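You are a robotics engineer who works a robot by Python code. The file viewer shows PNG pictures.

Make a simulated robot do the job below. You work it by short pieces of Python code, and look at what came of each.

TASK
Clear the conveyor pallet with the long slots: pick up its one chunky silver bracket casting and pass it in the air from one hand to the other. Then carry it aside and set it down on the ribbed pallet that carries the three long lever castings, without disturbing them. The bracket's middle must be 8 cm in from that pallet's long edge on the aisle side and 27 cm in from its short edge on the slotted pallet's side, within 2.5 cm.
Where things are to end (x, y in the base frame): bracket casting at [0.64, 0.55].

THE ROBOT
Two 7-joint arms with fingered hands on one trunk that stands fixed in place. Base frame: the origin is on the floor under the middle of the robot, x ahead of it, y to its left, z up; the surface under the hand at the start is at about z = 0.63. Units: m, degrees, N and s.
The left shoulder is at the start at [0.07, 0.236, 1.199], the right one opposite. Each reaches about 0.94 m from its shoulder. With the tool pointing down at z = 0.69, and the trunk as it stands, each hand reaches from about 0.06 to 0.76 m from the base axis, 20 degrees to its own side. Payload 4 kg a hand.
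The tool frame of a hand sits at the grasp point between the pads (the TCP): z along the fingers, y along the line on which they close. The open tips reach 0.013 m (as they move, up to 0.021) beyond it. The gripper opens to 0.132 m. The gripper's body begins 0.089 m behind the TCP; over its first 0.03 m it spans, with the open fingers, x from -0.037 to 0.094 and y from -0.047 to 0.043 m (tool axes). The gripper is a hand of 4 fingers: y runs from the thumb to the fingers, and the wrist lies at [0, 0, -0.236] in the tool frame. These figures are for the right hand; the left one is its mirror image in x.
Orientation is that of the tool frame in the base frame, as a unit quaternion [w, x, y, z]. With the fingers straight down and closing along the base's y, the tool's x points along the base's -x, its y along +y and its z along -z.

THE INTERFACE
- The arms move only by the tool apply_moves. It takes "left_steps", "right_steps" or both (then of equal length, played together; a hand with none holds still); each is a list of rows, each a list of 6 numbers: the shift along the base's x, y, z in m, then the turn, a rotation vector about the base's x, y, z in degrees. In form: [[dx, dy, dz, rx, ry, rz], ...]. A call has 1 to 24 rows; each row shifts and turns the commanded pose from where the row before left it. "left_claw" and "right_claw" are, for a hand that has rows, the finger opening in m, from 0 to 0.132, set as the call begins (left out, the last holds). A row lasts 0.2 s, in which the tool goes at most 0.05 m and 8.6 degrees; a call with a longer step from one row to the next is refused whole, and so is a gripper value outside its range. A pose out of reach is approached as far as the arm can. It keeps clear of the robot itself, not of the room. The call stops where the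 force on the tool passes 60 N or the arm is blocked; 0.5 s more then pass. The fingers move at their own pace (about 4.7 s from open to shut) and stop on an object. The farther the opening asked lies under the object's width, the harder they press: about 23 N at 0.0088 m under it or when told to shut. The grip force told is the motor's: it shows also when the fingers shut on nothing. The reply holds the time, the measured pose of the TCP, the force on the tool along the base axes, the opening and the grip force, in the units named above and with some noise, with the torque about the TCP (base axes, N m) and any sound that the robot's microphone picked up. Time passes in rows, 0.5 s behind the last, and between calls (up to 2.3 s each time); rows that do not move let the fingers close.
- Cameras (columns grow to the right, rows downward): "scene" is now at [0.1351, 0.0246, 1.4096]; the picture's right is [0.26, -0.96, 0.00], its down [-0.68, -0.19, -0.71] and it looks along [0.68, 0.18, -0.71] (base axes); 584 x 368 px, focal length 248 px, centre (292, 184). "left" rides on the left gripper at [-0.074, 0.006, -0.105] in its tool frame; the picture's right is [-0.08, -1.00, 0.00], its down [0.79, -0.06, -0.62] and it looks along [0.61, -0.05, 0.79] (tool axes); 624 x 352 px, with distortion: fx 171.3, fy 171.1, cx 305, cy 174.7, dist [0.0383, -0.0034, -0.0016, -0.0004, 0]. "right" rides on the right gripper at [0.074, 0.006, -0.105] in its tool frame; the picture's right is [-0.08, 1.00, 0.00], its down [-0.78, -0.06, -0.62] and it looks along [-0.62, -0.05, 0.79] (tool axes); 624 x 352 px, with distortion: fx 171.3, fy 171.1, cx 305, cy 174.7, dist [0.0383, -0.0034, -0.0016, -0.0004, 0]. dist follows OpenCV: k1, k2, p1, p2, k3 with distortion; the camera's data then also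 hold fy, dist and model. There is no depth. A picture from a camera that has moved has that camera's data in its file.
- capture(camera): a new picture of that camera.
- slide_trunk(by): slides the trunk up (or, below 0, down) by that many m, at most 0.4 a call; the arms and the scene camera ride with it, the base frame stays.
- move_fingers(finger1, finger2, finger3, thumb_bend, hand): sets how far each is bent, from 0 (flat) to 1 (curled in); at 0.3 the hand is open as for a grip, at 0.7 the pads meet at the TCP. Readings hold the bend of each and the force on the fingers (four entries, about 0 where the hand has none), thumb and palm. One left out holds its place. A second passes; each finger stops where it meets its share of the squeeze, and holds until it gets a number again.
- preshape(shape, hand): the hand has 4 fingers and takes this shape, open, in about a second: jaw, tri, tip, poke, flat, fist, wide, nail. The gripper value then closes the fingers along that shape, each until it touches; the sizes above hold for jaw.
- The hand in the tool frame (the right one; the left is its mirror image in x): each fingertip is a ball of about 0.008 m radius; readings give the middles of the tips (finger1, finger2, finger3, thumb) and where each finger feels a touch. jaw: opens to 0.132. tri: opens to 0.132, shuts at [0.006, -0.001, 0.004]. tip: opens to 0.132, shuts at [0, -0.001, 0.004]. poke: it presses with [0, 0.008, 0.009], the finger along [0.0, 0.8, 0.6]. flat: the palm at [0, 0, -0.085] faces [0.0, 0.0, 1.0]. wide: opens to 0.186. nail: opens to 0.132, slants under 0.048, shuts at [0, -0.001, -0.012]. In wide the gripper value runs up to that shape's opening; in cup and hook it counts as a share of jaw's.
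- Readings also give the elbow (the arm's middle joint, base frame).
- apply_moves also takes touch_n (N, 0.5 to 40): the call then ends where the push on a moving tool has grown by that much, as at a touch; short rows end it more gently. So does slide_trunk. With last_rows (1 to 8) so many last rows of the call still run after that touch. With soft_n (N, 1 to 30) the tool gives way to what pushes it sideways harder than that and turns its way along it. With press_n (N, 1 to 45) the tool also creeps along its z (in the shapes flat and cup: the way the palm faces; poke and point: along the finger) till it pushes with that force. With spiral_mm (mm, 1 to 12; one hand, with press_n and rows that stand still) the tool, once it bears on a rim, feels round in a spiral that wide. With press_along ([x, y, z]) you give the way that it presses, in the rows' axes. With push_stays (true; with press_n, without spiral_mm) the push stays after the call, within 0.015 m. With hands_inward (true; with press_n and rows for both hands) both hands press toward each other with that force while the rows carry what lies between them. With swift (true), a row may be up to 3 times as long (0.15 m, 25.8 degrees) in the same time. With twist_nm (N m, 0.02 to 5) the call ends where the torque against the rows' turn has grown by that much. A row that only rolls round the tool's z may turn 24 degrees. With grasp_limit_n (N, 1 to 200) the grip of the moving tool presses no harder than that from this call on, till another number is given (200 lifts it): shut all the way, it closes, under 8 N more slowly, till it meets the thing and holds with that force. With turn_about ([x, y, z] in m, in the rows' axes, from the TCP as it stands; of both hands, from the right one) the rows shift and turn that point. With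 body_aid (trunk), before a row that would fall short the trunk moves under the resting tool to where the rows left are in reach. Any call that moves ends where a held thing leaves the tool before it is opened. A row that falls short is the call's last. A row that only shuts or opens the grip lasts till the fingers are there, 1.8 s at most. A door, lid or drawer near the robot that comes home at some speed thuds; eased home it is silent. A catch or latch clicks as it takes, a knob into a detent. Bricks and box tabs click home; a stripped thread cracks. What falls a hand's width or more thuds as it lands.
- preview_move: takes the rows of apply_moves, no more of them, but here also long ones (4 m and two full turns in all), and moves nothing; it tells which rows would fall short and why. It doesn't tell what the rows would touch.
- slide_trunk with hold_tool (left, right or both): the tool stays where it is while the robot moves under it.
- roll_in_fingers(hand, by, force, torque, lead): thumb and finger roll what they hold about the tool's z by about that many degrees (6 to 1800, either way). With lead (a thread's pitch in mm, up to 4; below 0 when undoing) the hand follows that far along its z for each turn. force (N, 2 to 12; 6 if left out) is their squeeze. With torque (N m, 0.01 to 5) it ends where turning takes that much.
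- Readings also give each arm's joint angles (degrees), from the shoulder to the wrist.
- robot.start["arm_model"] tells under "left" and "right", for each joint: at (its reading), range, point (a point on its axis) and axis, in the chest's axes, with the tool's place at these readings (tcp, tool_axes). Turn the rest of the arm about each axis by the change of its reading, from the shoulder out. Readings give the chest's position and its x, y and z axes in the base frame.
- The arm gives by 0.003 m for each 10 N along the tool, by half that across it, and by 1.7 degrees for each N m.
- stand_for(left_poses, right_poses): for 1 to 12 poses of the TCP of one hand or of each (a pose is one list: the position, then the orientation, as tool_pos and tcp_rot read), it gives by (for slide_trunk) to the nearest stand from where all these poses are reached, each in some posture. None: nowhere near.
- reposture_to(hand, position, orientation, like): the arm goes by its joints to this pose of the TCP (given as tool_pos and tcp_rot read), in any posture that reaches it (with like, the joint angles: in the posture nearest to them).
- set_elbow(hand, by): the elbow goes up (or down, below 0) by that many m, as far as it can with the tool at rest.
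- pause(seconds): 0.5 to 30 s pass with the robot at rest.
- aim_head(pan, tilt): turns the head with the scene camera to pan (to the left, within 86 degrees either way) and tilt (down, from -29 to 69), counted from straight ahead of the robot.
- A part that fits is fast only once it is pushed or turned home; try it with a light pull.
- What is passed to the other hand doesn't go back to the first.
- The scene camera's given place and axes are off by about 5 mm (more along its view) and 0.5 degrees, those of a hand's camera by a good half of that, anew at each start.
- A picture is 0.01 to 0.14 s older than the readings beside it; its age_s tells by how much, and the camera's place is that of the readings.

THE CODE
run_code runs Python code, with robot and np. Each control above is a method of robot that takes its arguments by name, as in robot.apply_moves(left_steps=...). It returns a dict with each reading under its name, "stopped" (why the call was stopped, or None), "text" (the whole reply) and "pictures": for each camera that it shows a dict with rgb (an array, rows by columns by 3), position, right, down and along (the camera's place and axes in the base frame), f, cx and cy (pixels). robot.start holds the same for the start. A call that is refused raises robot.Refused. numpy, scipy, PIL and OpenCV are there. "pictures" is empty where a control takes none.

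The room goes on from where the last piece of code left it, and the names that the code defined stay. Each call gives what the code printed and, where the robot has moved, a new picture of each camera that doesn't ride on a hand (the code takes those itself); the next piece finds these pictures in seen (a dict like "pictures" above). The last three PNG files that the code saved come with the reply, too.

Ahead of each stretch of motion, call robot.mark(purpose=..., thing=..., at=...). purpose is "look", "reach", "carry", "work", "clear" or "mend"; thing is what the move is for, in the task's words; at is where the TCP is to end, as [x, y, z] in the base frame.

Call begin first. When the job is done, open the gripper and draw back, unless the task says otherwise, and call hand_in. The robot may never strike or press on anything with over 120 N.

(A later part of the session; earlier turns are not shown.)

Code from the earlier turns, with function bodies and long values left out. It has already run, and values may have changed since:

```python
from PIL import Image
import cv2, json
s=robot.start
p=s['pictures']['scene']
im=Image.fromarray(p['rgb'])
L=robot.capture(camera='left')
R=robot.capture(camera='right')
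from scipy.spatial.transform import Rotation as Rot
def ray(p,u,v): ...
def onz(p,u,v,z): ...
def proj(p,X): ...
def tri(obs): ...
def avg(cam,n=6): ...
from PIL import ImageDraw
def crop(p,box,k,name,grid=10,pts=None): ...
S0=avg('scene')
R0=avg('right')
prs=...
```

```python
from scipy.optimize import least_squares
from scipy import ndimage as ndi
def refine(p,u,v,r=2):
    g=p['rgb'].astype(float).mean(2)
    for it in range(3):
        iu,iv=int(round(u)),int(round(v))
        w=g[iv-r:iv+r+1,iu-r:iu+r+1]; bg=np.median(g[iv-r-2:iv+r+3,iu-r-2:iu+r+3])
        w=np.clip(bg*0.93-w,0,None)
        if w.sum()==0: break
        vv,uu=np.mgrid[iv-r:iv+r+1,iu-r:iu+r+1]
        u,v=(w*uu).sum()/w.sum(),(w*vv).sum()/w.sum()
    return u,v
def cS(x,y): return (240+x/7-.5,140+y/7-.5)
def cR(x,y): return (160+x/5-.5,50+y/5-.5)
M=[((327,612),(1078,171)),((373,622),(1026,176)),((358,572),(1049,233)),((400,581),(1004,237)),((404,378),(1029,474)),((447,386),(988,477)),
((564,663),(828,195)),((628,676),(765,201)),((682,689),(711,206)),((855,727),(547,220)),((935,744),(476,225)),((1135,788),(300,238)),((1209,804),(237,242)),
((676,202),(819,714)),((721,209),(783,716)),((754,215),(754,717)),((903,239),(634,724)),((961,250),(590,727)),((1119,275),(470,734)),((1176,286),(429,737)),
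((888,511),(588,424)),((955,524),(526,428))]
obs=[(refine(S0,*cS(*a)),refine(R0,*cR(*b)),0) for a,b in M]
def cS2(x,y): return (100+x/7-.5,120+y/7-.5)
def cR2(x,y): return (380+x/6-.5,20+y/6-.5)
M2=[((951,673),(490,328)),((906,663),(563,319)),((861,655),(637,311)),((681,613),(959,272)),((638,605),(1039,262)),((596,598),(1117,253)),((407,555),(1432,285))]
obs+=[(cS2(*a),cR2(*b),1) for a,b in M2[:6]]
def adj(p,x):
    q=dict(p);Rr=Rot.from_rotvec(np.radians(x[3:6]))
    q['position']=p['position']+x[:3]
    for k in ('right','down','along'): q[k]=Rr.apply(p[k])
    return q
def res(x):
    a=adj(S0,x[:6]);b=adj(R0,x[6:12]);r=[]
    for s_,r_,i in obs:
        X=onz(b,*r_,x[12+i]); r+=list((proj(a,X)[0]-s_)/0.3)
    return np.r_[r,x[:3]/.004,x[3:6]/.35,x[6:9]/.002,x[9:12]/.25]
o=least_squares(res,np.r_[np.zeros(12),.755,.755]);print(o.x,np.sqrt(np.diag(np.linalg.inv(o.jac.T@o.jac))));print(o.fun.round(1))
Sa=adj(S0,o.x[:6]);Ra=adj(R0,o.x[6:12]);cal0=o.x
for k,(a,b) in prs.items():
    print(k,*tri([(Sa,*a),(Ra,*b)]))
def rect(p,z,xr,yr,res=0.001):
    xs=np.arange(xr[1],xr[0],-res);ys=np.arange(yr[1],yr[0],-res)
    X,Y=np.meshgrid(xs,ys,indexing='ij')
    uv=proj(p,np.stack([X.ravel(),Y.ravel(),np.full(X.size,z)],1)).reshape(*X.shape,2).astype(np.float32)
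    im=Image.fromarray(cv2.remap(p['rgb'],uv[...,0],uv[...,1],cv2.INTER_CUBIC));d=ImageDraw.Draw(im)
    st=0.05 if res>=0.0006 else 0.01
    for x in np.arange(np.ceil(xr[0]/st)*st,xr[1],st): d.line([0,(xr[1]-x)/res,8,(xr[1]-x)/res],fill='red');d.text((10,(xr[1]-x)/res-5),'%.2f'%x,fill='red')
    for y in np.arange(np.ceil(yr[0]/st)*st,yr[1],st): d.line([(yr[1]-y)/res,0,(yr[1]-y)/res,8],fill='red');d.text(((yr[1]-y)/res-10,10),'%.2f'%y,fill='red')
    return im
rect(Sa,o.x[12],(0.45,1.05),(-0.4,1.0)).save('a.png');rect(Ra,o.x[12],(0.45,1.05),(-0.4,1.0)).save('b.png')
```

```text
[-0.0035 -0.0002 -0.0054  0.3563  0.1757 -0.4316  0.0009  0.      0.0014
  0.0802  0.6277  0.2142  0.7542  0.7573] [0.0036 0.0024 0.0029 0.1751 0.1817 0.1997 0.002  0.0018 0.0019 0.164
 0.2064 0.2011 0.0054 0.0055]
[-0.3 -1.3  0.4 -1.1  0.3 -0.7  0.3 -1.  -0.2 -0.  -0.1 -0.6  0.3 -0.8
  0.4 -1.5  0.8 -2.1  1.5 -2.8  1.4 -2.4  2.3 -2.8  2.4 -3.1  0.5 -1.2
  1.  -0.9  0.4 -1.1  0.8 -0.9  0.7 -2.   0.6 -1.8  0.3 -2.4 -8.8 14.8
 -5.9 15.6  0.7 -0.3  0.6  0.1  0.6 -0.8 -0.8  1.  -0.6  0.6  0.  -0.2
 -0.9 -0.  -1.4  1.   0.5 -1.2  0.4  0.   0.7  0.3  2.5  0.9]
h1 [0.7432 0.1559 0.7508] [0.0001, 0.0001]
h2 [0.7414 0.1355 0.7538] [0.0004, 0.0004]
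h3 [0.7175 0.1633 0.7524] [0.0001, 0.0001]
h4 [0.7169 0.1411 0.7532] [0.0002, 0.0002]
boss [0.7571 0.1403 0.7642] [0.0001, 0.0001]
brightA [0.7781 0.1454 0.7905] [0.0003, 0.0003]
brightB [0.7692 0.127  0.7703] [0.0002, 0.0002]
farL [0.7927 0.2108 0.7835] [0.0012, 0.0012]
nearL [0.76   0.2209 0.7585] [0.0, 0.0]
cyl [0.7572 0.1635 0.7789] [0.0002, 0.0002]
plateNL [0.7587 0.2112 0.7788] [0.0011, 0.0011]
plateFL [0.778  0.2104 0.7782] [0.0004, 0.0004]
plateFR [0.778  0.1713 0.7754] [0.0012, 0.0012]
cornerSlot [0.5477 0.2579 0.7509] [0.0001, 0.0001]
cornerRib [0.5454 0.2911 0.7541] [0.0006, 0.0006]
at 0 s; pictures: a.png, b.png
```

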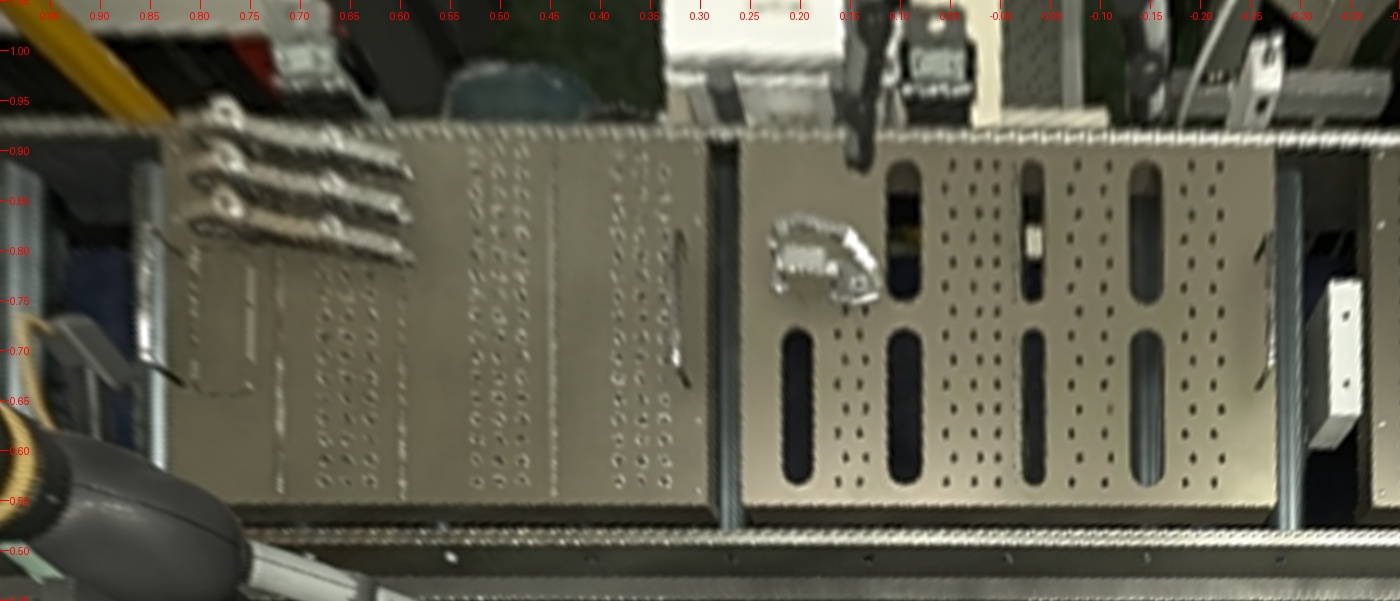

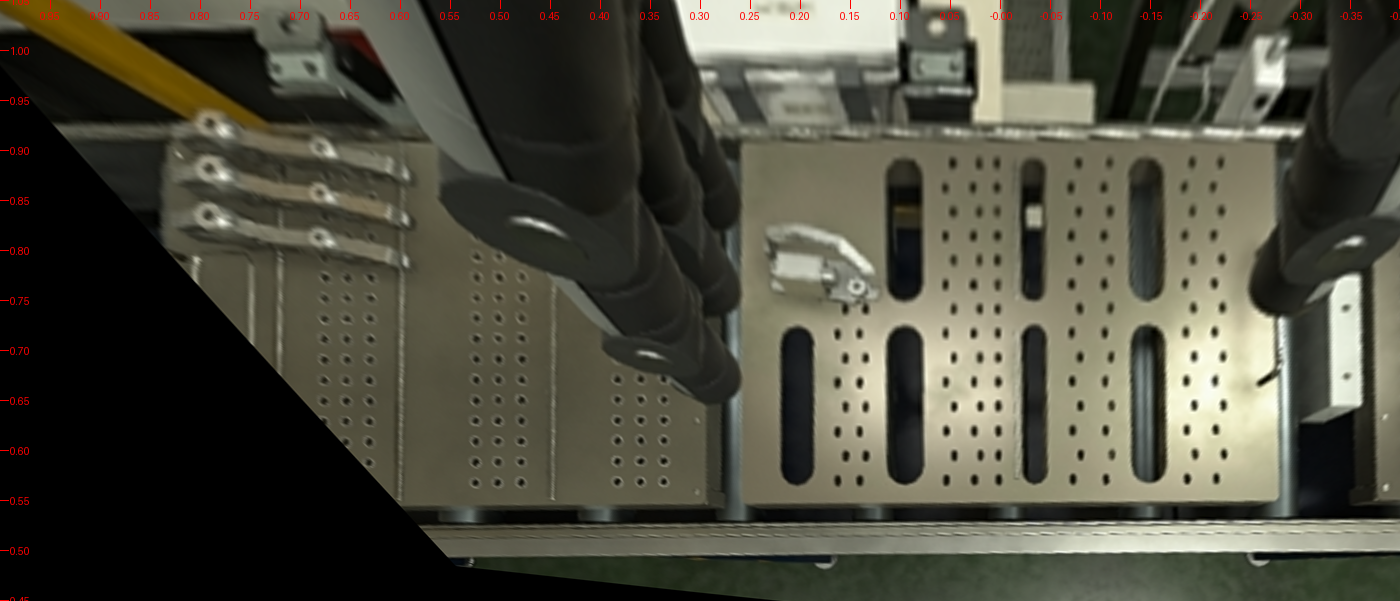

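```python
obs=[ob for i,ob in enumerate(obs) if i not in (20,21)]
o=least_squares(res,np.r_[np.zeros(12),.755,.755]);print(o.x,np.abs(o.fun).max())
Sa=adj(S0,o.x[:6]);Ra=adj(R0,o.x[6:12]);cal0=o.x
for k,(a,b) in prs.items():
    print(k,*tri([(Sa,*a),(Ra,*b)]))
AM=robot.start['arm_model']
def q2R(q): return Rot.from_quat([q[1],q[2],q[3],q[0]])
def R2q(R):
    x,y,z,w=R.as_quat(); return [float(w),float(x),float(y),float(z)]
CH=np.array(robot.start['chest position']);CA=np.array(robot.start['chest axes']).T
def fk(h,q,dz=0,full=False):
    m=AM[h];R=np.eye(3);t=np.zeros(3);pts=[]
    for i in range(7):
        p=np.array(m['point'][i]);a=np.array(m['axis'][i]);a=a/np.linalg.norm(a)
        pts.append(R@p+t)
        Ri=cv2.Rodrigues(a*np.radians(q[i]-m['at'][i]))[0]
        t=R@(p-Ri@p)+t;R=R@Ri
    c=CH+[0,0,dz]
    P=CA@(R@np.array(m['tcp'])+t)+c;Rt=CA@R@np.array(m['tool_axes']).T
    if full: return P,Rt,np.array([CA@p+c for p in pts])
    return P,Rt
def ik(h,P,R,q0,dz=0,w=0.0005,mar=3):
    rg=np.array(AM[h]['range']);lo,hi=rg[:,0]+mar,rg[:,1]-mar
    q0=np.clip(q0,lo+.01,hi-.01);Rm=R.as_matrix()
    def f(q):
        p,r=fk(h,q,dz)
        return np.r_[(p-P)*100,np.degrees(Rot.from_matrix(r@Rm.T).as_rotvec())*.3,(q-q0)*w]
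    o=least_squares(f,q0,bounds=(lo,hi),max_nfev=60)
    return o.x,np.linalg.norm(o.fun[:3])/100,np.linalg.norm(o.fun[3:6])/.3
for h in ('left','right'): print(fk(h,robot.start[h+'_joint angles'],full=True))
Rd=q2R([0,0,1,0])
def gR(az,phi,psi,flip=False):
    # az: azimuth of the bracket's long axis; phi: lean of wrist toward -long axis; psi: lean of wrist toward the robot
    R=Rot.from_euler('z',90 if flip else -90,degrees=True)*Rd
    R=Rot.from_euler('x',phi,degrees=True)*R
    R=Rot.from_euler('y',-psi,degrees=True)*R
    return Rot.from_euler('z',az-90,degrees=True)*R
print(gR(77,35,10).as_matrix())
for flip in (False,True):
  for phi,psi in ((25,10),(25,20),(35,0),(35,10),(35,20),(45,0),(45,10),(45,20),(55,0),(55,10)):
    r=robot.stand_for(right_poses=[[0.772,0.165,0.775]+R2q(gR(77,phi,psi,flip))])
    print(flip,phi,psi,r['text'][:200])
```

```text
[-0.0015  0.0026 -0.0025 -0.1533  0.0831 -0.3338  0.0004 -0.0007  0.0006
 -0.0638  0.1083  0.2323  0.7547  0.7559] 0.9536435155126576
h1 [0.7453 0.1537 0.7541] [0.0, 0.0]
h2 [0.7433 0.1333 0.7575] [0.0006, 0.0006]
h3 [0.7198 0.1611 0.7554] [0.0003, 0.0003]
h4 [0.7189 0.1388 0.7568] [0.0004, 0.0004]
boss [0.7589 0.1382 0.7679] [0.0003, 0.0003]
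brightA [0.7797 0.1434 0.7942] [0.0, 0.0]
brightB [0.7706 0.1249 0.7746] [0.0001, 0.0001]
farL [0.7954 0.2091 0.7856] [0.001, 0.001]
nearL [0.763  0.2191 0.7603] [0.0001, 0.0001]
cyl [0.7593 0.1615 0.7821] [0.0001, 0.0001]
plateNL [0.7612 0.2093 0.781 ] [0.0009, 0.0009]
plateFL [0.7807 0.2087 0.7802] [0.0002, 0.0002]
plateFR [0.7806 0.1695 0.7779] [0.0014, 0.0014]
cornerSlot [0.5509 0.2559 0.7512] [0.0004, 0.0004]
cornerRib [0.5486 0.2891 0.754 ] [0.0004, 0.0004]
(array([0.3282, 0.4474, 0.9691]), array([[-1.    ,  0.0003,  0.0026],
       [ 0.0004,  1.    ,  0.    ],
       [-0.0027,  0.    , -1.    ]]), array([[0.0701, 0.1626, 1.1985],
       [0.0701, 0.2359, 1.1985],
       [0.0602, 0.3255, 1.2507],
       [0.0685, 0.5387, 1.3715],
       [0.3103, 0.4267, 1.2792],
       [0.3275, 0.4474, 1.2055],
       [0.3276, 0.4474, 1.1505]]))
(array([0.5566, 0.0077, 1.0739]), array([[-1.    ,  0.0006,  0.001 ],
       [ 0.0006,  1.    ,  0.0006],
       [-0.001 ,  0.0006, -1.    ]]), array([[ 0.0701, -0.1619,  1.1985],
       [ 0.0701, -0.2351,  1.1985],
       [ 0.1574, -0.2384,  1.2552],
       [ 0.3676, -0.2163,  1.3795],
       [ 0.5131,  0.025 ,  1.3733],
       [ 0.5564,  0.0075,  1.3103],
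       [ 0.5564,  0.0075,  1.2553]]))
[[ 0.0872  0.9596  0.2676]
 [ 0.8206 -0.2215  0.5269]
 [ 0.5649  0.1736 -0.8067]]
False 25 10 by: None
False 25 20 by: None
False 35 0 by: None
False 35 10 by: None
False 35 20 by: -0.2
False 45 0 by: None
False 45 10 by: None
False 45 20 by: -0.2
False 55 0 by: None
False 55 10 by: -0.3
True 25 10 by: None
True 25 20 by: None
True 35 0 by: None
True 35 10 by: None
True 35 20 by: -0.2
True 45 0 by: None
True 45 10 by: None
True 45 20 by: -0.2
True 55 0 by: None
True 55 10 by: -0.3
at 0 s; pictures: scene
```

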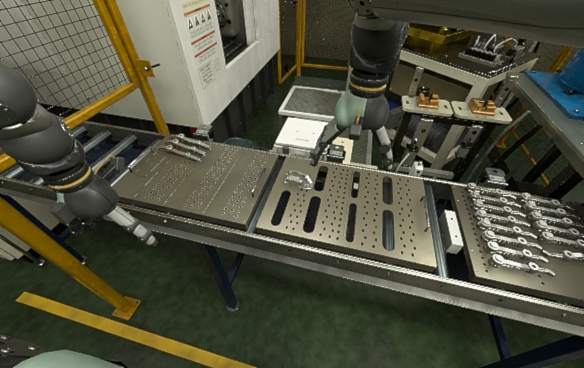

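```python
rng=np.random.default_rng(0)
def sols(h,P,R,dz,n=25):
    rg=np.array(AM[h]['range']);out=[]
    for i in range(n):
        q,e,a=ik(h,np.array(P),R,rng.uniform(rg[:,0],rg[:,1]),dz,w=1e-4)
        if e<.001 and a<.5: out.append(q)
    return out
np.set_printoptions(precision=3,suppress=True,linewidth=150)
for phi,psi in ((35,20),(45,20),(45,15)):
    print(phi,psi)
    for q in sols('right',[0.772,0.16,0.778],gR(77,phi,psi),-0.24,12): print(q.round(0),fk('right',q,-0.24,True)[2][3])
print('post',onz(Sa,127,308,0))
def rows_to(P0,R0_,P1,R1,n=None,step=0.04,ang=7.5):
    dP=np.array(P1)-np.array(P0);rv=np.degrees((R1*R0_.inv()).as_rotvec())
    if n is None: n=int(max(1,np.ceil(np.linalg.norm(dP)/step),np.ceil(np.linalg.norm(rv)/ang)))
    return [list(map(float,np.r_[dP/n,rv/n])) for i in range(n)]
Rg=gR(77,42,20);Pg=np.array([0.772,0.16,0.778])
Pp=Pg-0.09*Rg.apply([0,0,1])
print(Pp)
rows=rows_to(s['right_tool_pos'],q2R(s['right_tcp_rot']),Pp+[0,0,0.22],Rg)
r=robot.preview_move(right_steps=rows);print(len(rows),r['text'],r.keys())
```

```text
35 20
[ 97.  -9. -93.  33. -53.  12. 145.] [ 0.406 -0.149  0.999]
[ 70. -20.  -3.  38. -47. -68.  74.] [ 0.387 -0.115  0.877]
[ 112.  -11. -139.   49.  -14.   30. -169.] [ 0.393 -0.15   1.061]
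[ 112.  -11. -139.   49.  -14.   30. -169.] [ 0.393 -0.15   1.061]
[ 112.  -11. -139.   49.  -14.   30. -169.] [ 0.393 -0.15   1.061]
[ 70. -20.  -3.  37. -47. -67.  75.] [ 0.388 -0.116  0.878]
[ 95. -11. -83.  28. -58.   5. 136.] [ 0.404 -0.141  0.989]
45 20
[ 110.   -5. -139.   54.   -2.   24. -169.] [ 0.402 -0.186  1.055]
[ 65. -20.   5.  43. -50. -64.  70.] [ 0.38  -0.119  0.847]
[  99.    1. -106.   50.  -33.   18.  160.] [ 0.415 -0.21   1.003]
[ 111.   -6. -143.   54.    2.   24. -165.] [ 0.4   -0.181  1.059]
[ 110.   -5. -138.   54.   -3.   24. -169.] [ 0.402 -0.187  1.054]
[ 74.  -9. -26.  35. -61. -36.  99.] [ 0.406 -0.165  0.894]
[ 73. -11. -21.  36. -61. -40.  96.] [ 0.403 -0.16   0.888]
45 15
[ 93.  -4. -87.  36. -50.  16. 142.] [ 0.414 -0.181  0.977]
[ 95. -20. 124.   5.  62.  -4. -74.] [ 0.406 -0.141  0.97 ]
[ 108.   -5. -137.   49.   -4.   31. -168.] [ 0.405 -0.184  1.042]
[ 91.  -5. -82.  33. -53.  13. 138.] [ 0.414 -0.177  0.972]
[ 93.  -4. -88.  36. -49.  17. 143.] [ 0.414 -0.182  0.978]
[  97.   -2. -100.   41.  -40.   23.  155.] [ 0.414 -0.191  0.993]
[ 95. -20. 124.   5.  62.  -4. -74.] [ 0.406 -0.141  0.97 ]
post [0.36  0.993 0.   ]
[0.736 0.106 0.841]
14 every row is in reach
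right fingertips at the last pose, as now bent (base frame): [[0.803, 0.11, 1.098], [0.805, 0.092, 1.084], [0.806, 0.074, 1.069], [0.668, 0.123, 1.034]] dict_keys(['stopped', 'text', 'every row is in reach', 'right fingertips at the last pose, as now bent (base frame)', 'pictures'])
at 0 s; pictures: scene
```

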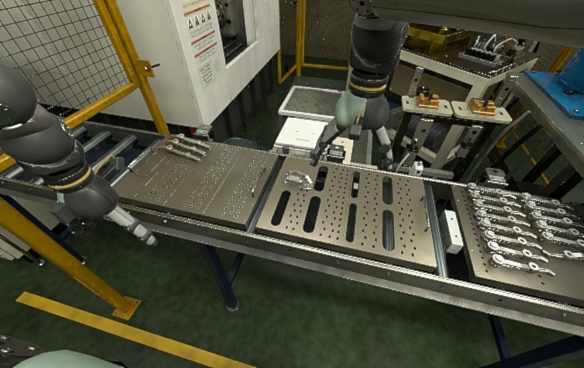

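```python
def handcam(h,P,R):
    base=R0 if h=='right' else L['pictures']['left']
    Rs=q2R(s[h+'_tcp_rot']);c={k:base[k] for k in ('f','fy','cx','cy','dist')}
    c['position']=np.array(P)+R.apply([0.074 if h=='right' else -0.074,0.006,-0.105])
    for k in ('right','down','along'): c[k]=R.apply(Rs.inv().apply(base[k]))
    return c
def play(P,R,rows):
    P=np.array(P,float);out=[]
    for r in rows:
        P=P+r[:3];R=Rot.from_rotvec(np.radians(r[3:]))*R;out.append((P,R))
    return out
P0=np.array(s['right_tool_pos'])-[0,0,.22]
rows=rows_to(P0,Rd,Pp,Rg)
B=np.array([[0.765,0.12,0.765],[0.775,0.22,0.77]])
for i,(P,R_) in enumerate(play(P0,Rd,rows)):
    c=handcam('right',P,R_);print(i+1,P,c['position'],proj(c,B).round().ravel(),np.linalg.norm(c['position']-B.mean(0)).round(3))
print(ik('left',np.array(s['left_tool_pos']),Rd,np.array(s['left_joint angles']),-0.22))
print(robot.preview_move(left_steps=[[0,0,0.22,0,0,0]])['text'])
```

```text
1 [0.573 0.017 0.851] [0.501 0.025 0.958] [380. 216. 441. 212.] 0.36
2 [0.585 0.024 0.851] [0.516 0.033 0.959] [385. 205. 448. 194.] 0.346
3 [0.598 0.031 0.85 ] [0.532 0.041 0.96 ] [387. 194. 451. 174.] 0.332
4 [0.61  0.038 0.849] [0.547 0.048 0.96 ] [387. 183. 451. 153.] 0.319
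5 [0.623 0.045 0.848] [0.562 0.055 0.961] [385. 172. 447. 133.] 0.306
6 [0.636 0.052 0.847] [0.578 0.061 0.962] [380. 163. 439. 114.] 0.294
7 [0.648 0.058 0.847] [0.593 0.067 0.962] [374. 154. 427.  97.] 0.283
8 [0.661 0.065 0.846] [0.608 0.073 0.963] [365. 148. 412.  82.] 0.272
9 [0.673 0.072 0.845] [0.623 0.078 0.963] [356. 143. 394.  71.] 0.261
10 [0.686 0.079 0.844] [0.638 0.083 0.964] [345. 141. 374.  64.] 0.252
11 [0.698 0.086 0.843] [0.653 0.088 0.964] [335. 142. 353.  60.] 0.243
12 [0.711 0.093 0.842] [0.668 0.092 0.964] [324. 145. 332.  61.] 0.234
13 [0.724 0.1   0.842] [0.682 0.096 0.963] [314. 150. 311.  66.] 0.227
14 [0.736 0.106 0.841] [0.696 0.1   0.963] [306. 158. 292.  75.] 0.22
(array([  15.306,  143.415,   -0.99 ,  115.909,  -79.257,   53.869, -156.835]), np.float64(3.4893687216818886e-07), np.float64(0.0001796467796941338))
every row is in reach
left fingertips at the last pose, as now bent (base frame): [[0.352, 0.522, 1.183], [0.329, 0.522, 1.183], [0.306, 0.522, 1.183], [0.329, 0.372, 1.184]]
at 0 s; pictures: scene
```

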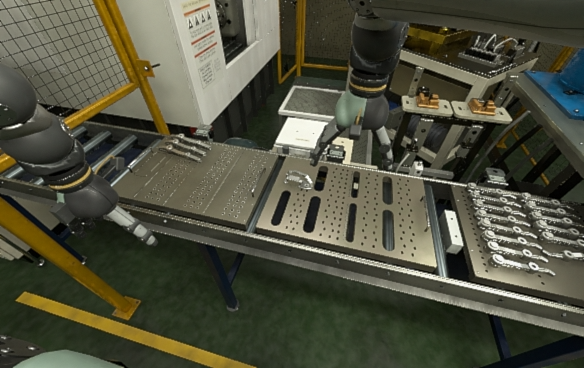

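```python
def st(r,hs=('left','right')):
    global last
    last=r
    print('t',r['time'],'stopped',r['stopped'])
    for h in hs:
        print(h,{k[len(h)+1:]:v for k,v in r.items() if k.startswith(h+'_')})
def pose(h,r=None):
    r=r or last
    return np.array(r[h+'_tool_pos']),q2R(r[h+'_tcp_rot'])
robot.mark(purpose='reach',thing='bracket casting',at=[0.772,0.16,0.778])
r=robot.slide_trunk(by=-0.22,hold_tool='left');st(r);print(r['chest position'])
S1=avg('scene')
if r['stopped'] is None:
    rows=rows_to(*pose('right'),Pp,Rg,n=14)
    r=robot.apply_moves(right_steps=rows[:8]);st(r,['right'])
    R1=avg('right')
    crop(R1,(330,50,450,170),9,'a.png',10)
    u,v=proj(S1,[0.77,0.17,0.77])[0].astype(int)
    crop(S1,(u-35,v-25,u+35,v+25),16,'b.png',5)
```

```text
t 3.9 stopped None
left {'tool_pos': [0.3287, 0.4491, 0.9678], 'tcp_rot': [-0.001, 0.0, 1.0, -0.001], 'contact_force': [-0.1, 0.9, 0.2], 'moment': [0.01, 0.01, -0.02], 'gripper_width': 0.1317, 'finger_force': 0.0, 'shape': 'jaw', 'bend': [0.3, 0.3, 0.3, 0.3], 'finger forces': [0.1, 0.0, 0.1, 0.0, 0.0, 0.0], 'fingertips': [[-0.0239, 0.0744, 0.0053], [0.0001, 0.0747, 0.005], [0.0229, 0.0742, 0.0048], [-0.0003, -0.0761, 0.0042]], 'joint angles': [15.5, 143.3, -0.6, 116.0, -79.7, 54.0, -156.8], 'elbow': [0.0274, 0.4429, 1.2537]}
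right {'tool_pos': [0.5589, 0.0086, 0.8529], 'tcp_rot': [-0.001, 0.0, 1.0, 0.0], 'contact_force': [0.7, 0.0, 0.2], 'moment': [-0.02, -0.03, 0.0], 'gripper_width': 0.1315, 'finger_force': 0.1, 'shape': 'jaw', 'bend': [0.3, 0.3, 0.3, 0.3], 'finger forces': [0.0, 0.0, 0.0, 0.0, 0.0, 0.0], 'fingertips': [[0.023, 0.074, 0.0051], [-0.0002, 0.0737, 0.0045], [-0.0232, 0.074, 0.0053], [0.0004, -0.0754, 0.0037]], 'joint angles': [122.7, 1.5, -108.6, 72.5, -84.3, 36.2, 67.4], 'elbow': [0.369, -0.2155, 1.157]}
[0.0024, 0.0025, 0.9794]
t 6.0 stopped None
right {'tool_pos': [0.6608, 0.0659, 0.8454], 'tcp_rot': [-0.059, 0.43, 0.87, 0.235], 'contact_force': [0.0, 0.1, -0.5], 'moment': [0.01, 0.01, -0.01], 'gripper_width': 0.1315, 'finger_force': 0.1, 'shape': 'jaw', 'bend': [0.3, 0.3, 0.3, 0.3], 'finger forces': [0.1, 0.0, 0.0, 0.0, 0.1, 0.0], 'fingertips': [[0.023, 0.074, 0.0051], [-0.0002, 0.0737, 0.0045], [-0.0232, 0.074, 0.0053], [0.0004, -0.0754, 0.0037]], 'joint angles': [109.8, 9.7, -99.3, 63.2, -64.8, 29.7, 116.4], 'elbow': [0.3991, -0.2634, 1.0901]}
at 6 s; pictures: scene, a.png, b.png
```

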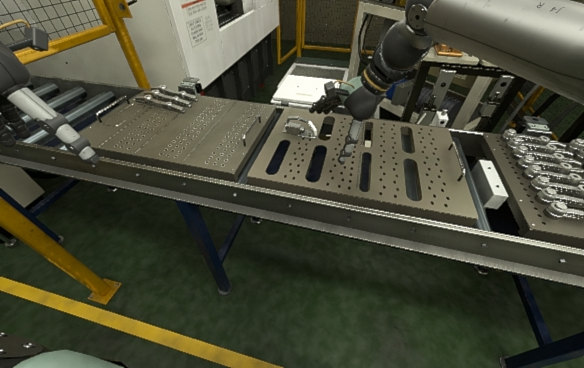

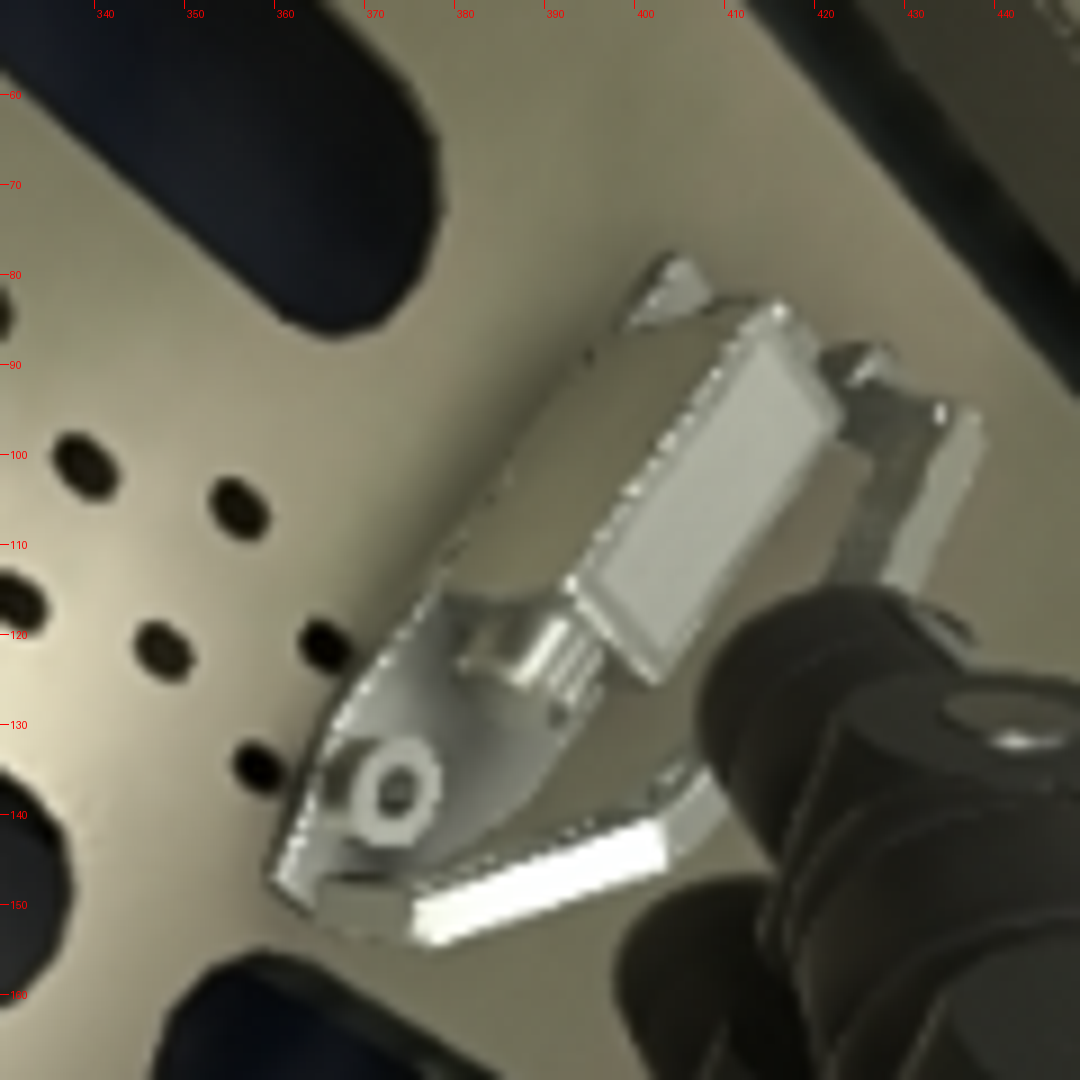

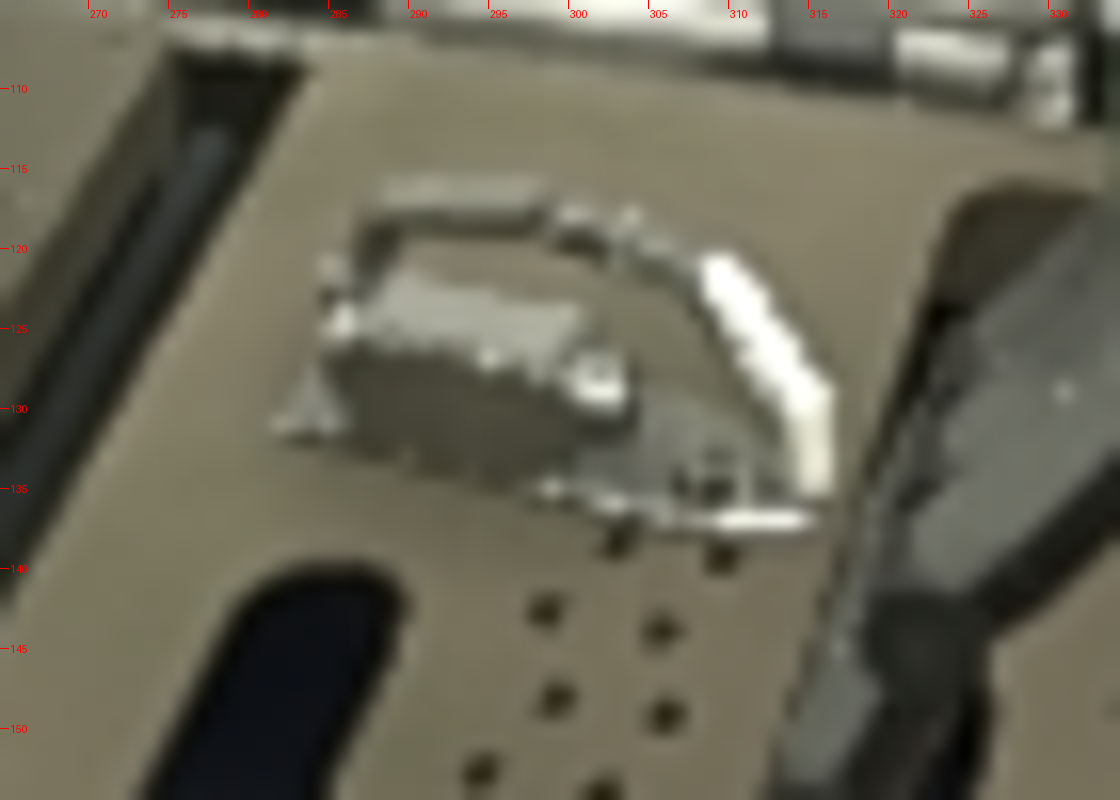

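```python
r=robot.apply_moves(right_steps=rows[8:]);st(r,['right'])
R2=avg('right');S2=avg('scene')
crop(R2,(235,50,365,180),8,'a.png',10)
Image.fromarray(R2['rgb']).resize((1560,880),Image.LANCZOS).save('b.png')
print(R2['position'],R1['position'],S1['position'])
```

```text
t 7.7 stopped None
right {'tool_pos': [0.7368, 0.1096, 0.8408], 'tcp_rot': [-0.093, 0.683, 0.62, 0.374], 'contact_force': [0.3, 0.5, -0.7], 'moment': [-0.04, -0.03, -0.03], 'gripper_width': 0.1315, 'finger_force': 0.1, 'shape': 'jaw', 'bend': [0.3, 0.3, 0.3, 0.3], 'finger forces': [0.0, 0.1, 0.0, 0.1, 0.0, 0.1], 'fingertips': [[0.023, 0.074, 0.0051], [-0.0002, 0.0737, 0.0045], [-0.0232, 0.074, 0.0053], [0.0004, -0.0754, 0.0037]], 'joint angles': [97.1, 12.5, -86.2, 65.3, -51.9, 5.2, 152.3], 'elbow': [0.4137, -0.2825, 1.0215]}
[0.697 0.101 0.961] [0.607 0.073 0.961] [0.134 0.024 1.19 ]
at 8 s; pictures: scene, a.png, b.png
```

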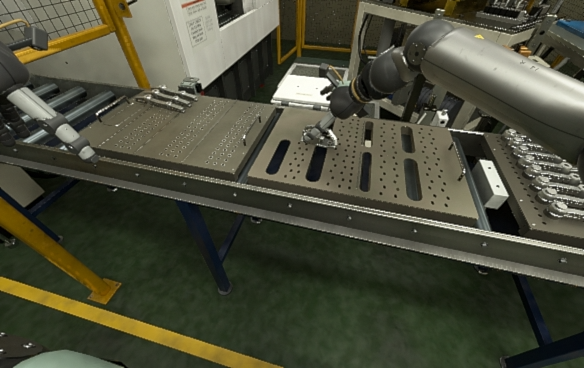

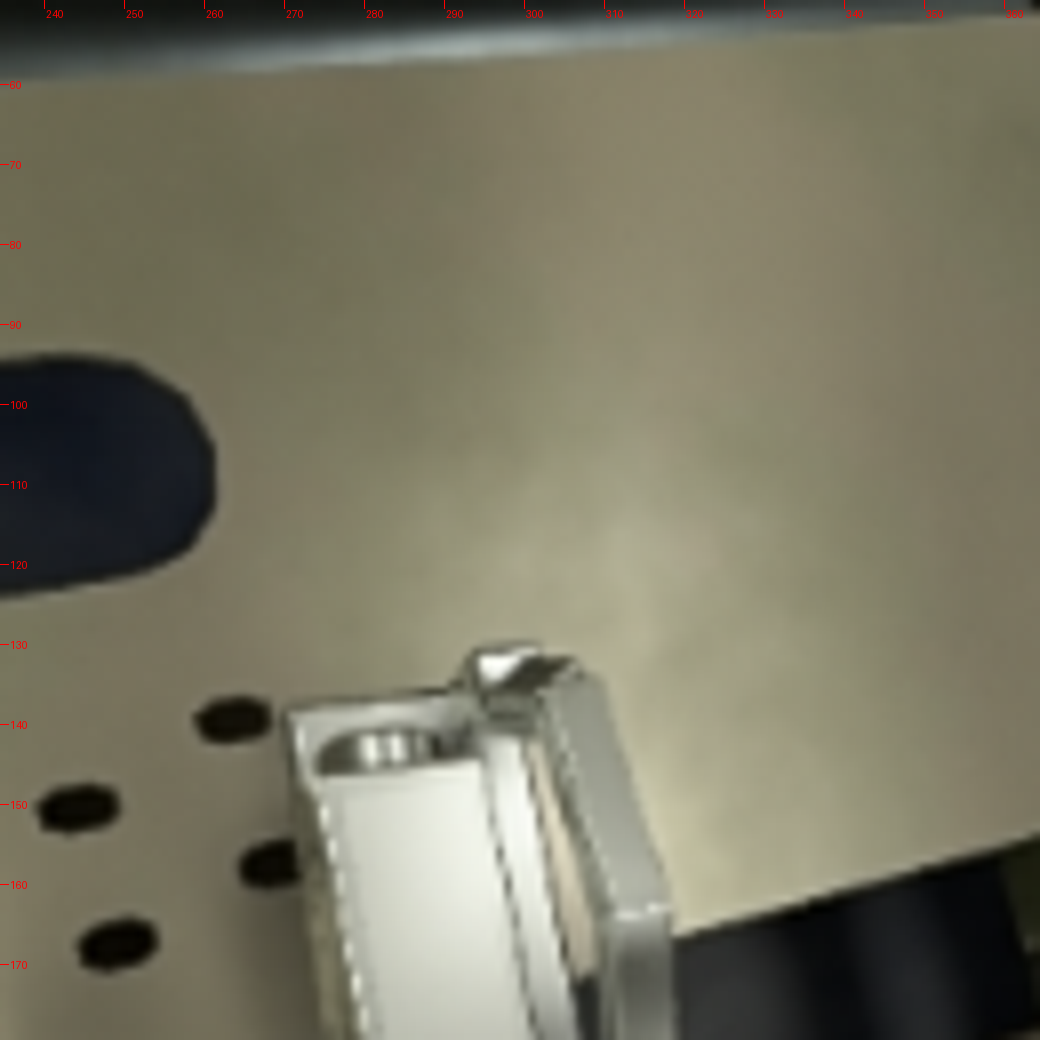

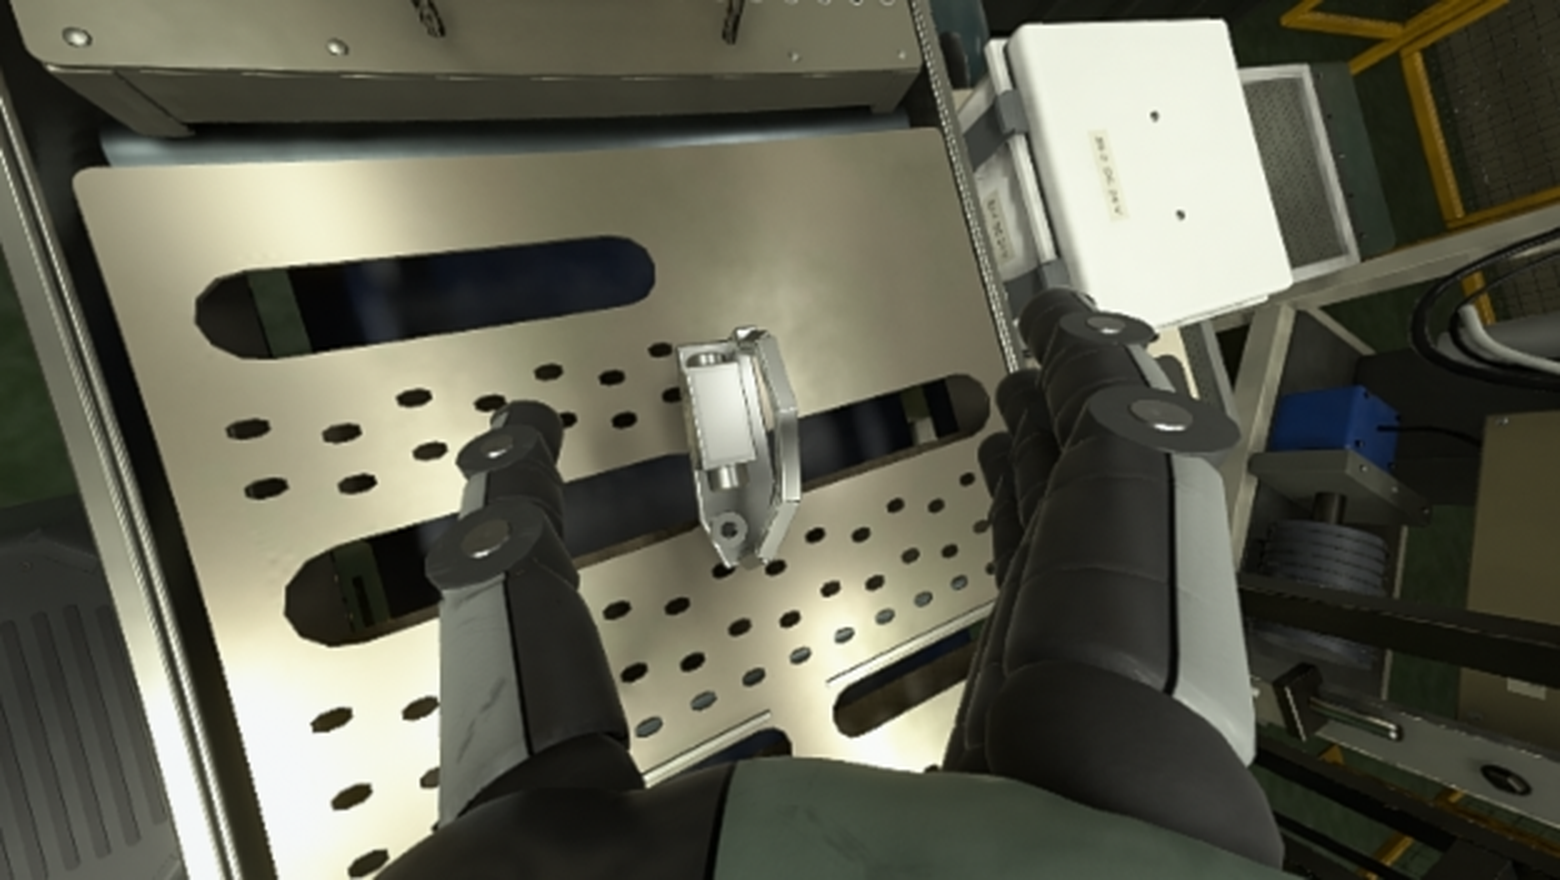

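```python
print(last['text'][-900:])
R2b=avg('right');S2b=avg('scene')
print(np.abs(R2b['rgb'].astype(float)-R2['rgb'])[120:240,260:330].mean())
crop(R2b,(240,120,360,240),9,'a.png',10)
crop(S2b,(285,112,355,162),16,'b.png',5)
rect(R2b,0.755,(0.64,0.84),(0.02,0.24),0.0002).save('c.png')
```

```text
left_joint angles: [15.6, 143.4, -0.7, 115.9, -79.7, 54.0, -157.0]
left_elbow: [0.0251, 0.4442, 1.2547]
right_tool_pos: [0.7368, 0.1096, 0.8408]
right_tcp_rot: [-0.093, 0.683, 0.62, 0.374]
right_contact_force: [0.3, 0.5, -0.7]
right_moment: [-0.04, -0.03, -0.03]
right_gripper_width: 0.1315
right_finger_force: 0.1
right_shape: jaw
right_bend: [0.3, 0.3, 0.3, 0.3]
right_finger forces: [0.0, 0.1, 0.0, 0.1, 0.0, 0.1]
right_fingertips: [[0.023, 0.074, 0.0051], [-0.0002, 0.0737, 0.0045], [-0.0232, 0.074, 0.0053], [0.0004, -0.0754, 0.0037]]
right_joint angles: [97.1, 12.5, -86.2, 65.3, -51.9, 5.2, 152.3]
right_elbow: [0.4137, -0.2825, 1.0215]
right joints allow a turn about the tool's z of: [80.0, -360.0]
trunk travel left (down, up): [-0.458, 0.482]
chest position: [0.003, 0.0019, 0.9777]
chest axes: [[1.0, 0.0, -0.0031], [0.0, 1.0, -0.0014], [0.0031, 0.0014, 1.0]]
head pan, tilt: [15.2, 44.8]
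2.3640873015873014
at 8 s; pictures: a.png, b.png, c.png
```

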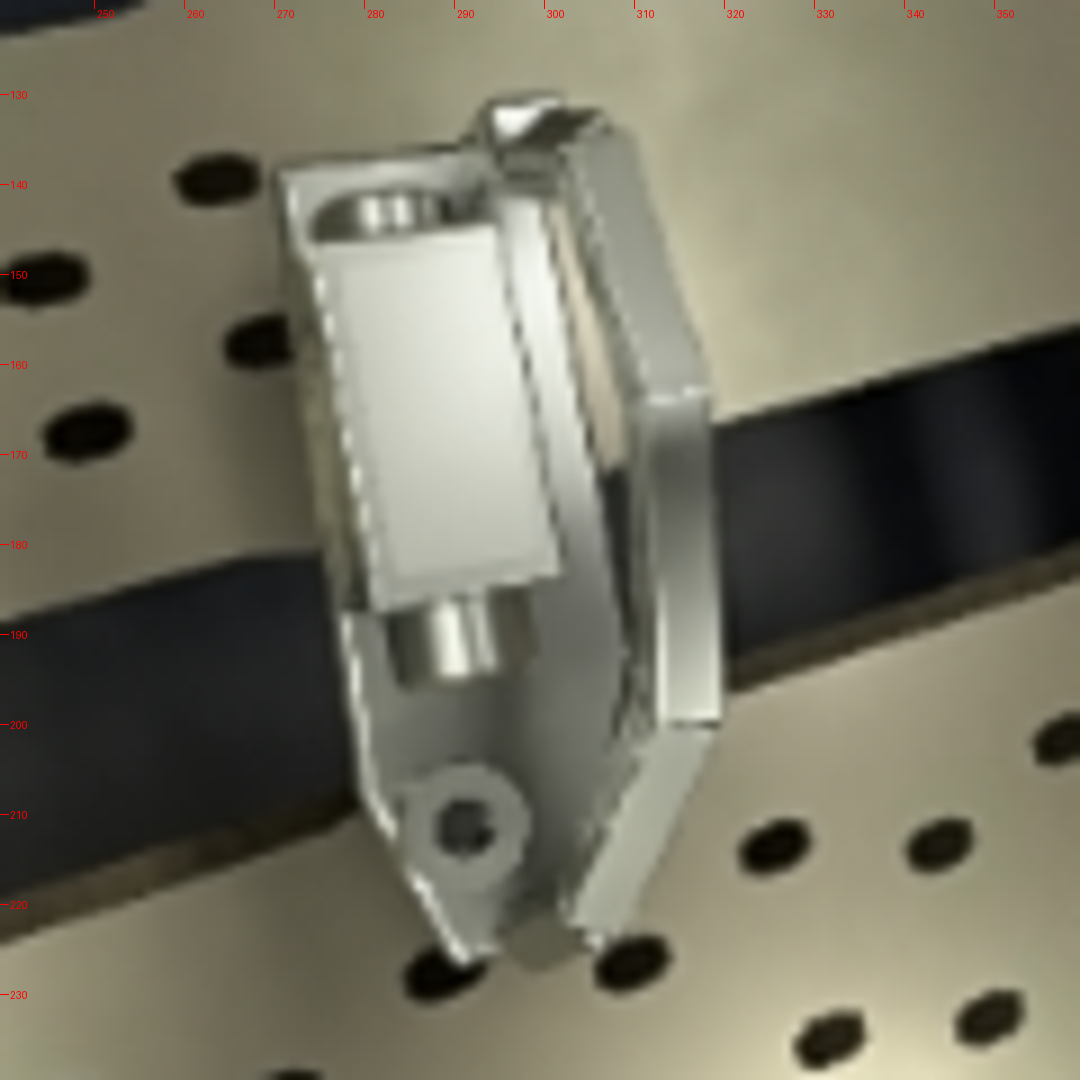

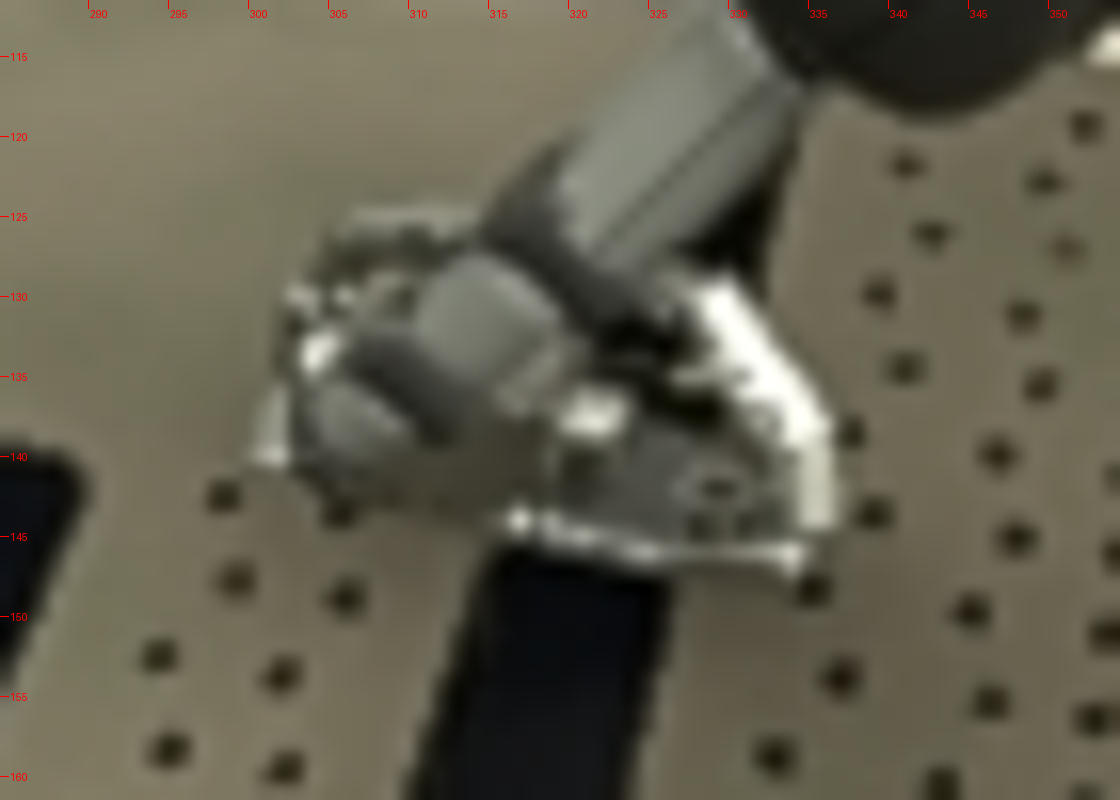

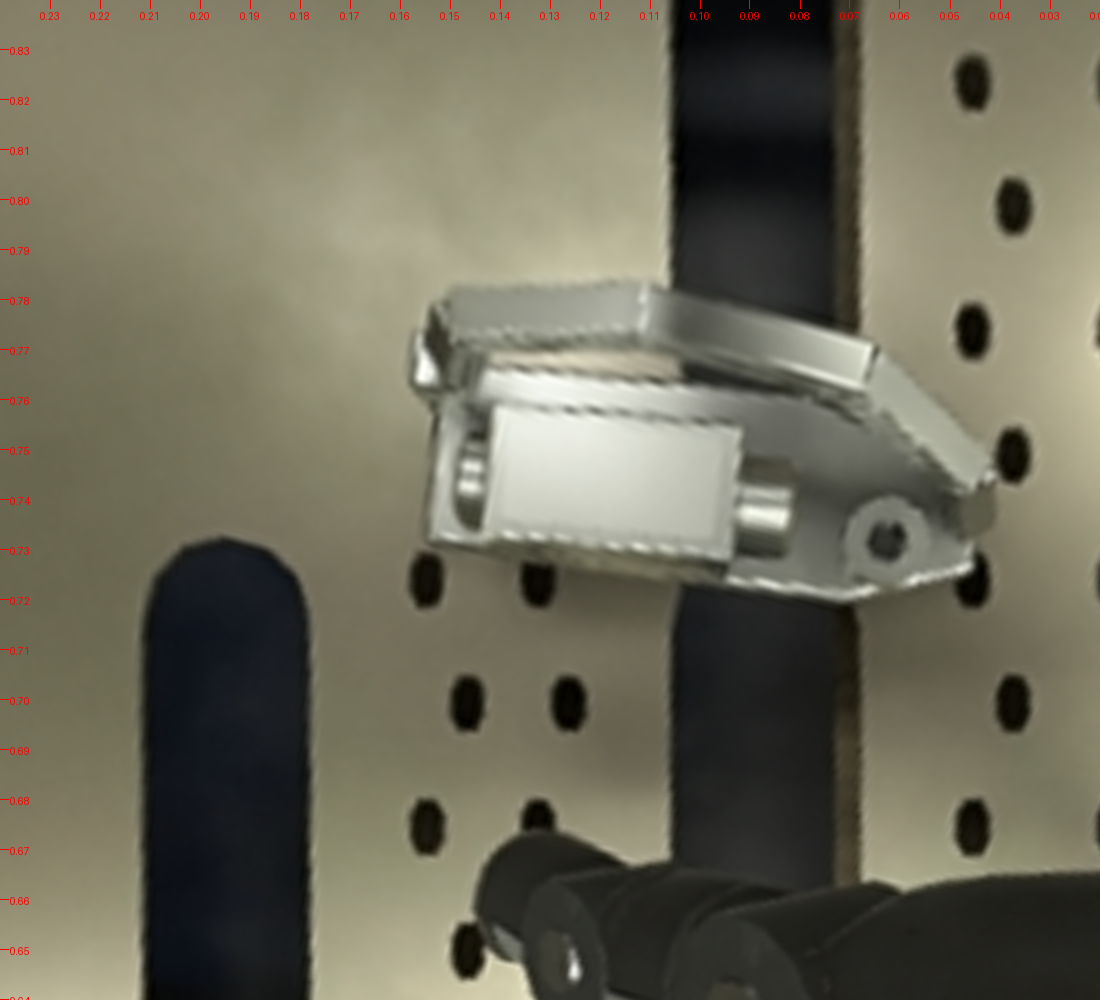

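```python
def rectarr(p,z,xr,yr,res):
    xs=np.arange(xr[0],xr[1],res);ys=np.arange(yr[0],yr[1],res)
    X,Y=np.meshgrid(xs,ys,indexing='ij')
    uv=proj(p,np.stack([X.ravel(),Y.ravel(),np.full(X.size,z)],1)).reshape(*X.shape,2).astype(np.float32)
    return cv2.remap(p['rgb'],uv[...,0],uv[...,1],cv2.INTER_LINEAR).astype(float).mean(2),X,Y
def holes(p,z=0.755,xr=(0.555,0.9),yr=(-0.24,0.18)):
    g,X,Y=rectarr(p,z,xr,yr,0.001)
    bg=cv2.medianBlur(g.astype(np.uint8),21).astype(float)+1
    d=1-g/bg;lab,n=ndi.label((d>0.25)&(bg>60));out=[]
    for i,sl in enumerate(ndi.find_objects(lab)):
        m=lab[sl]==i+1;a=m.sum()
        if 30<a<110 and m.shape[0]<=16 and m.shape[1]<=11 and a/m.size>0.6:
            w=d[sl]*m;c=np.array([(X[sl]*w).sum()/w.sum(),(Y[sl]*w).sum()/w.sum(),z])
            out.append((c,proj(p,c)[0]))
    return out
views={'S0':S0,'S1':S1,'S2':S2b,'R0':R0,'R1':R1,'R2':R2b}
H={k:holes(p) for k,p in views.items()}
ref=np.array([onz(Ra,*uv,0.755) for c,uv in H['R0']])
OB=[]
for k in views:
    ds=[]
    for c,uv in H[k]:
        j=np.argmin(np.linalg.norm(ref-c,axis=1));ds.append((j,c-ref[j],uv))
    med=np.median([d for j,d,uv in ds],0)
    good=[(k,j,uv) for j,d,uv in ds if np.linalg.norm(d-med)<0.005]
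    OB+=good;print(k,len(ds),len(good),med.round(4))
def adjc(p,x):
    q=dict(p);A=np.stack([p['right'],p['down'],p['along']],1)
    q['position']=p['position']+A@x[:3];A2=A@Rot.from_rotvec(np.radians(x[3:6])).as_matrix()
    q['right'],q['down'],q['along']=A2.T
    return q
idx={k:np.array([j for kk,j,uv in OB if kk==k]) for k in views};UV={k:np.array([uv for kk,j,uv in OB if kk==k]) for k in views}
def res2(x,per=False):
    P=np.c_[x[13:].reshape(-1,2),np.full(len(ref),x[12])];r={}
    for k,p in views.items():
        r[k]=(proj(adjc(p,x[:6] if k[0]=='S' else x[6:12]),P[idx[k]])-UV[k])
    if per: return r
    return np.r_[np.concatenate([v.ravel() for v in r.values()])/.4,x[:3]/.004,x[3:6]/.35,x[6:9]/.002,x[9:12]/.25]
o=least_squares(res2,np.r_[np.zeros(12),.755,ref[:,:2].ravel()],x_scale='jac')
np.set_printoptions(precision=4)
print(o.x[:13]);print({k:(v.mean(0).round(2),v.std().round(2)) for k,v in res2(o.x,True).items()})
calS,calR,zp=o.x[:6],o.x[6:12],o.x[12]
print(np.sqrt(np.diag(np.linalg.inv(o.jac.T@o.jac)))[:13])
```

```text
S0 108 108 [0.005 0.002 0.   ]
S1 91 88 [0.007 0.001 0.   ]
S2 107 104 [0.007 0.001 0.   ]
R0 114 114 [0. 0. 0.]
R1 84 83 [ 0.003 -0.004  0.   ]
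R2 49 45 [ 0.004 -0.008  0.   ]
[-0.0004  0.0044  0.0019 -0.12    0.5363  0.2234 -0.0044  0.0012 -0.0001  0.2769 -0.1816 -0.0806  0.7547]
{'S0': (array([ 0.01, -0.  ]), np.float64(0.1)), 'S1': (array([-0.,  0.]), np.float64(0.11)), 'S2': (array([-0., -0.]), np.float64(0.1)), 'R0': (array([ 0.  , -0.07]), np.float64(0.18)), 'R1': (array([0.05, 0.12]), np.float64(0.19)), 'R2': (array([-0.11, -0.09]), np.float64(0.22))}
[0.0013 0.001  0.0018 0.0468 0.0859 0.0886 0.0004 0.0005 0.0017 0.0437 0.043  0.1127 0.0016]
at 8 s; pictures: none, as the robot has not moved
```

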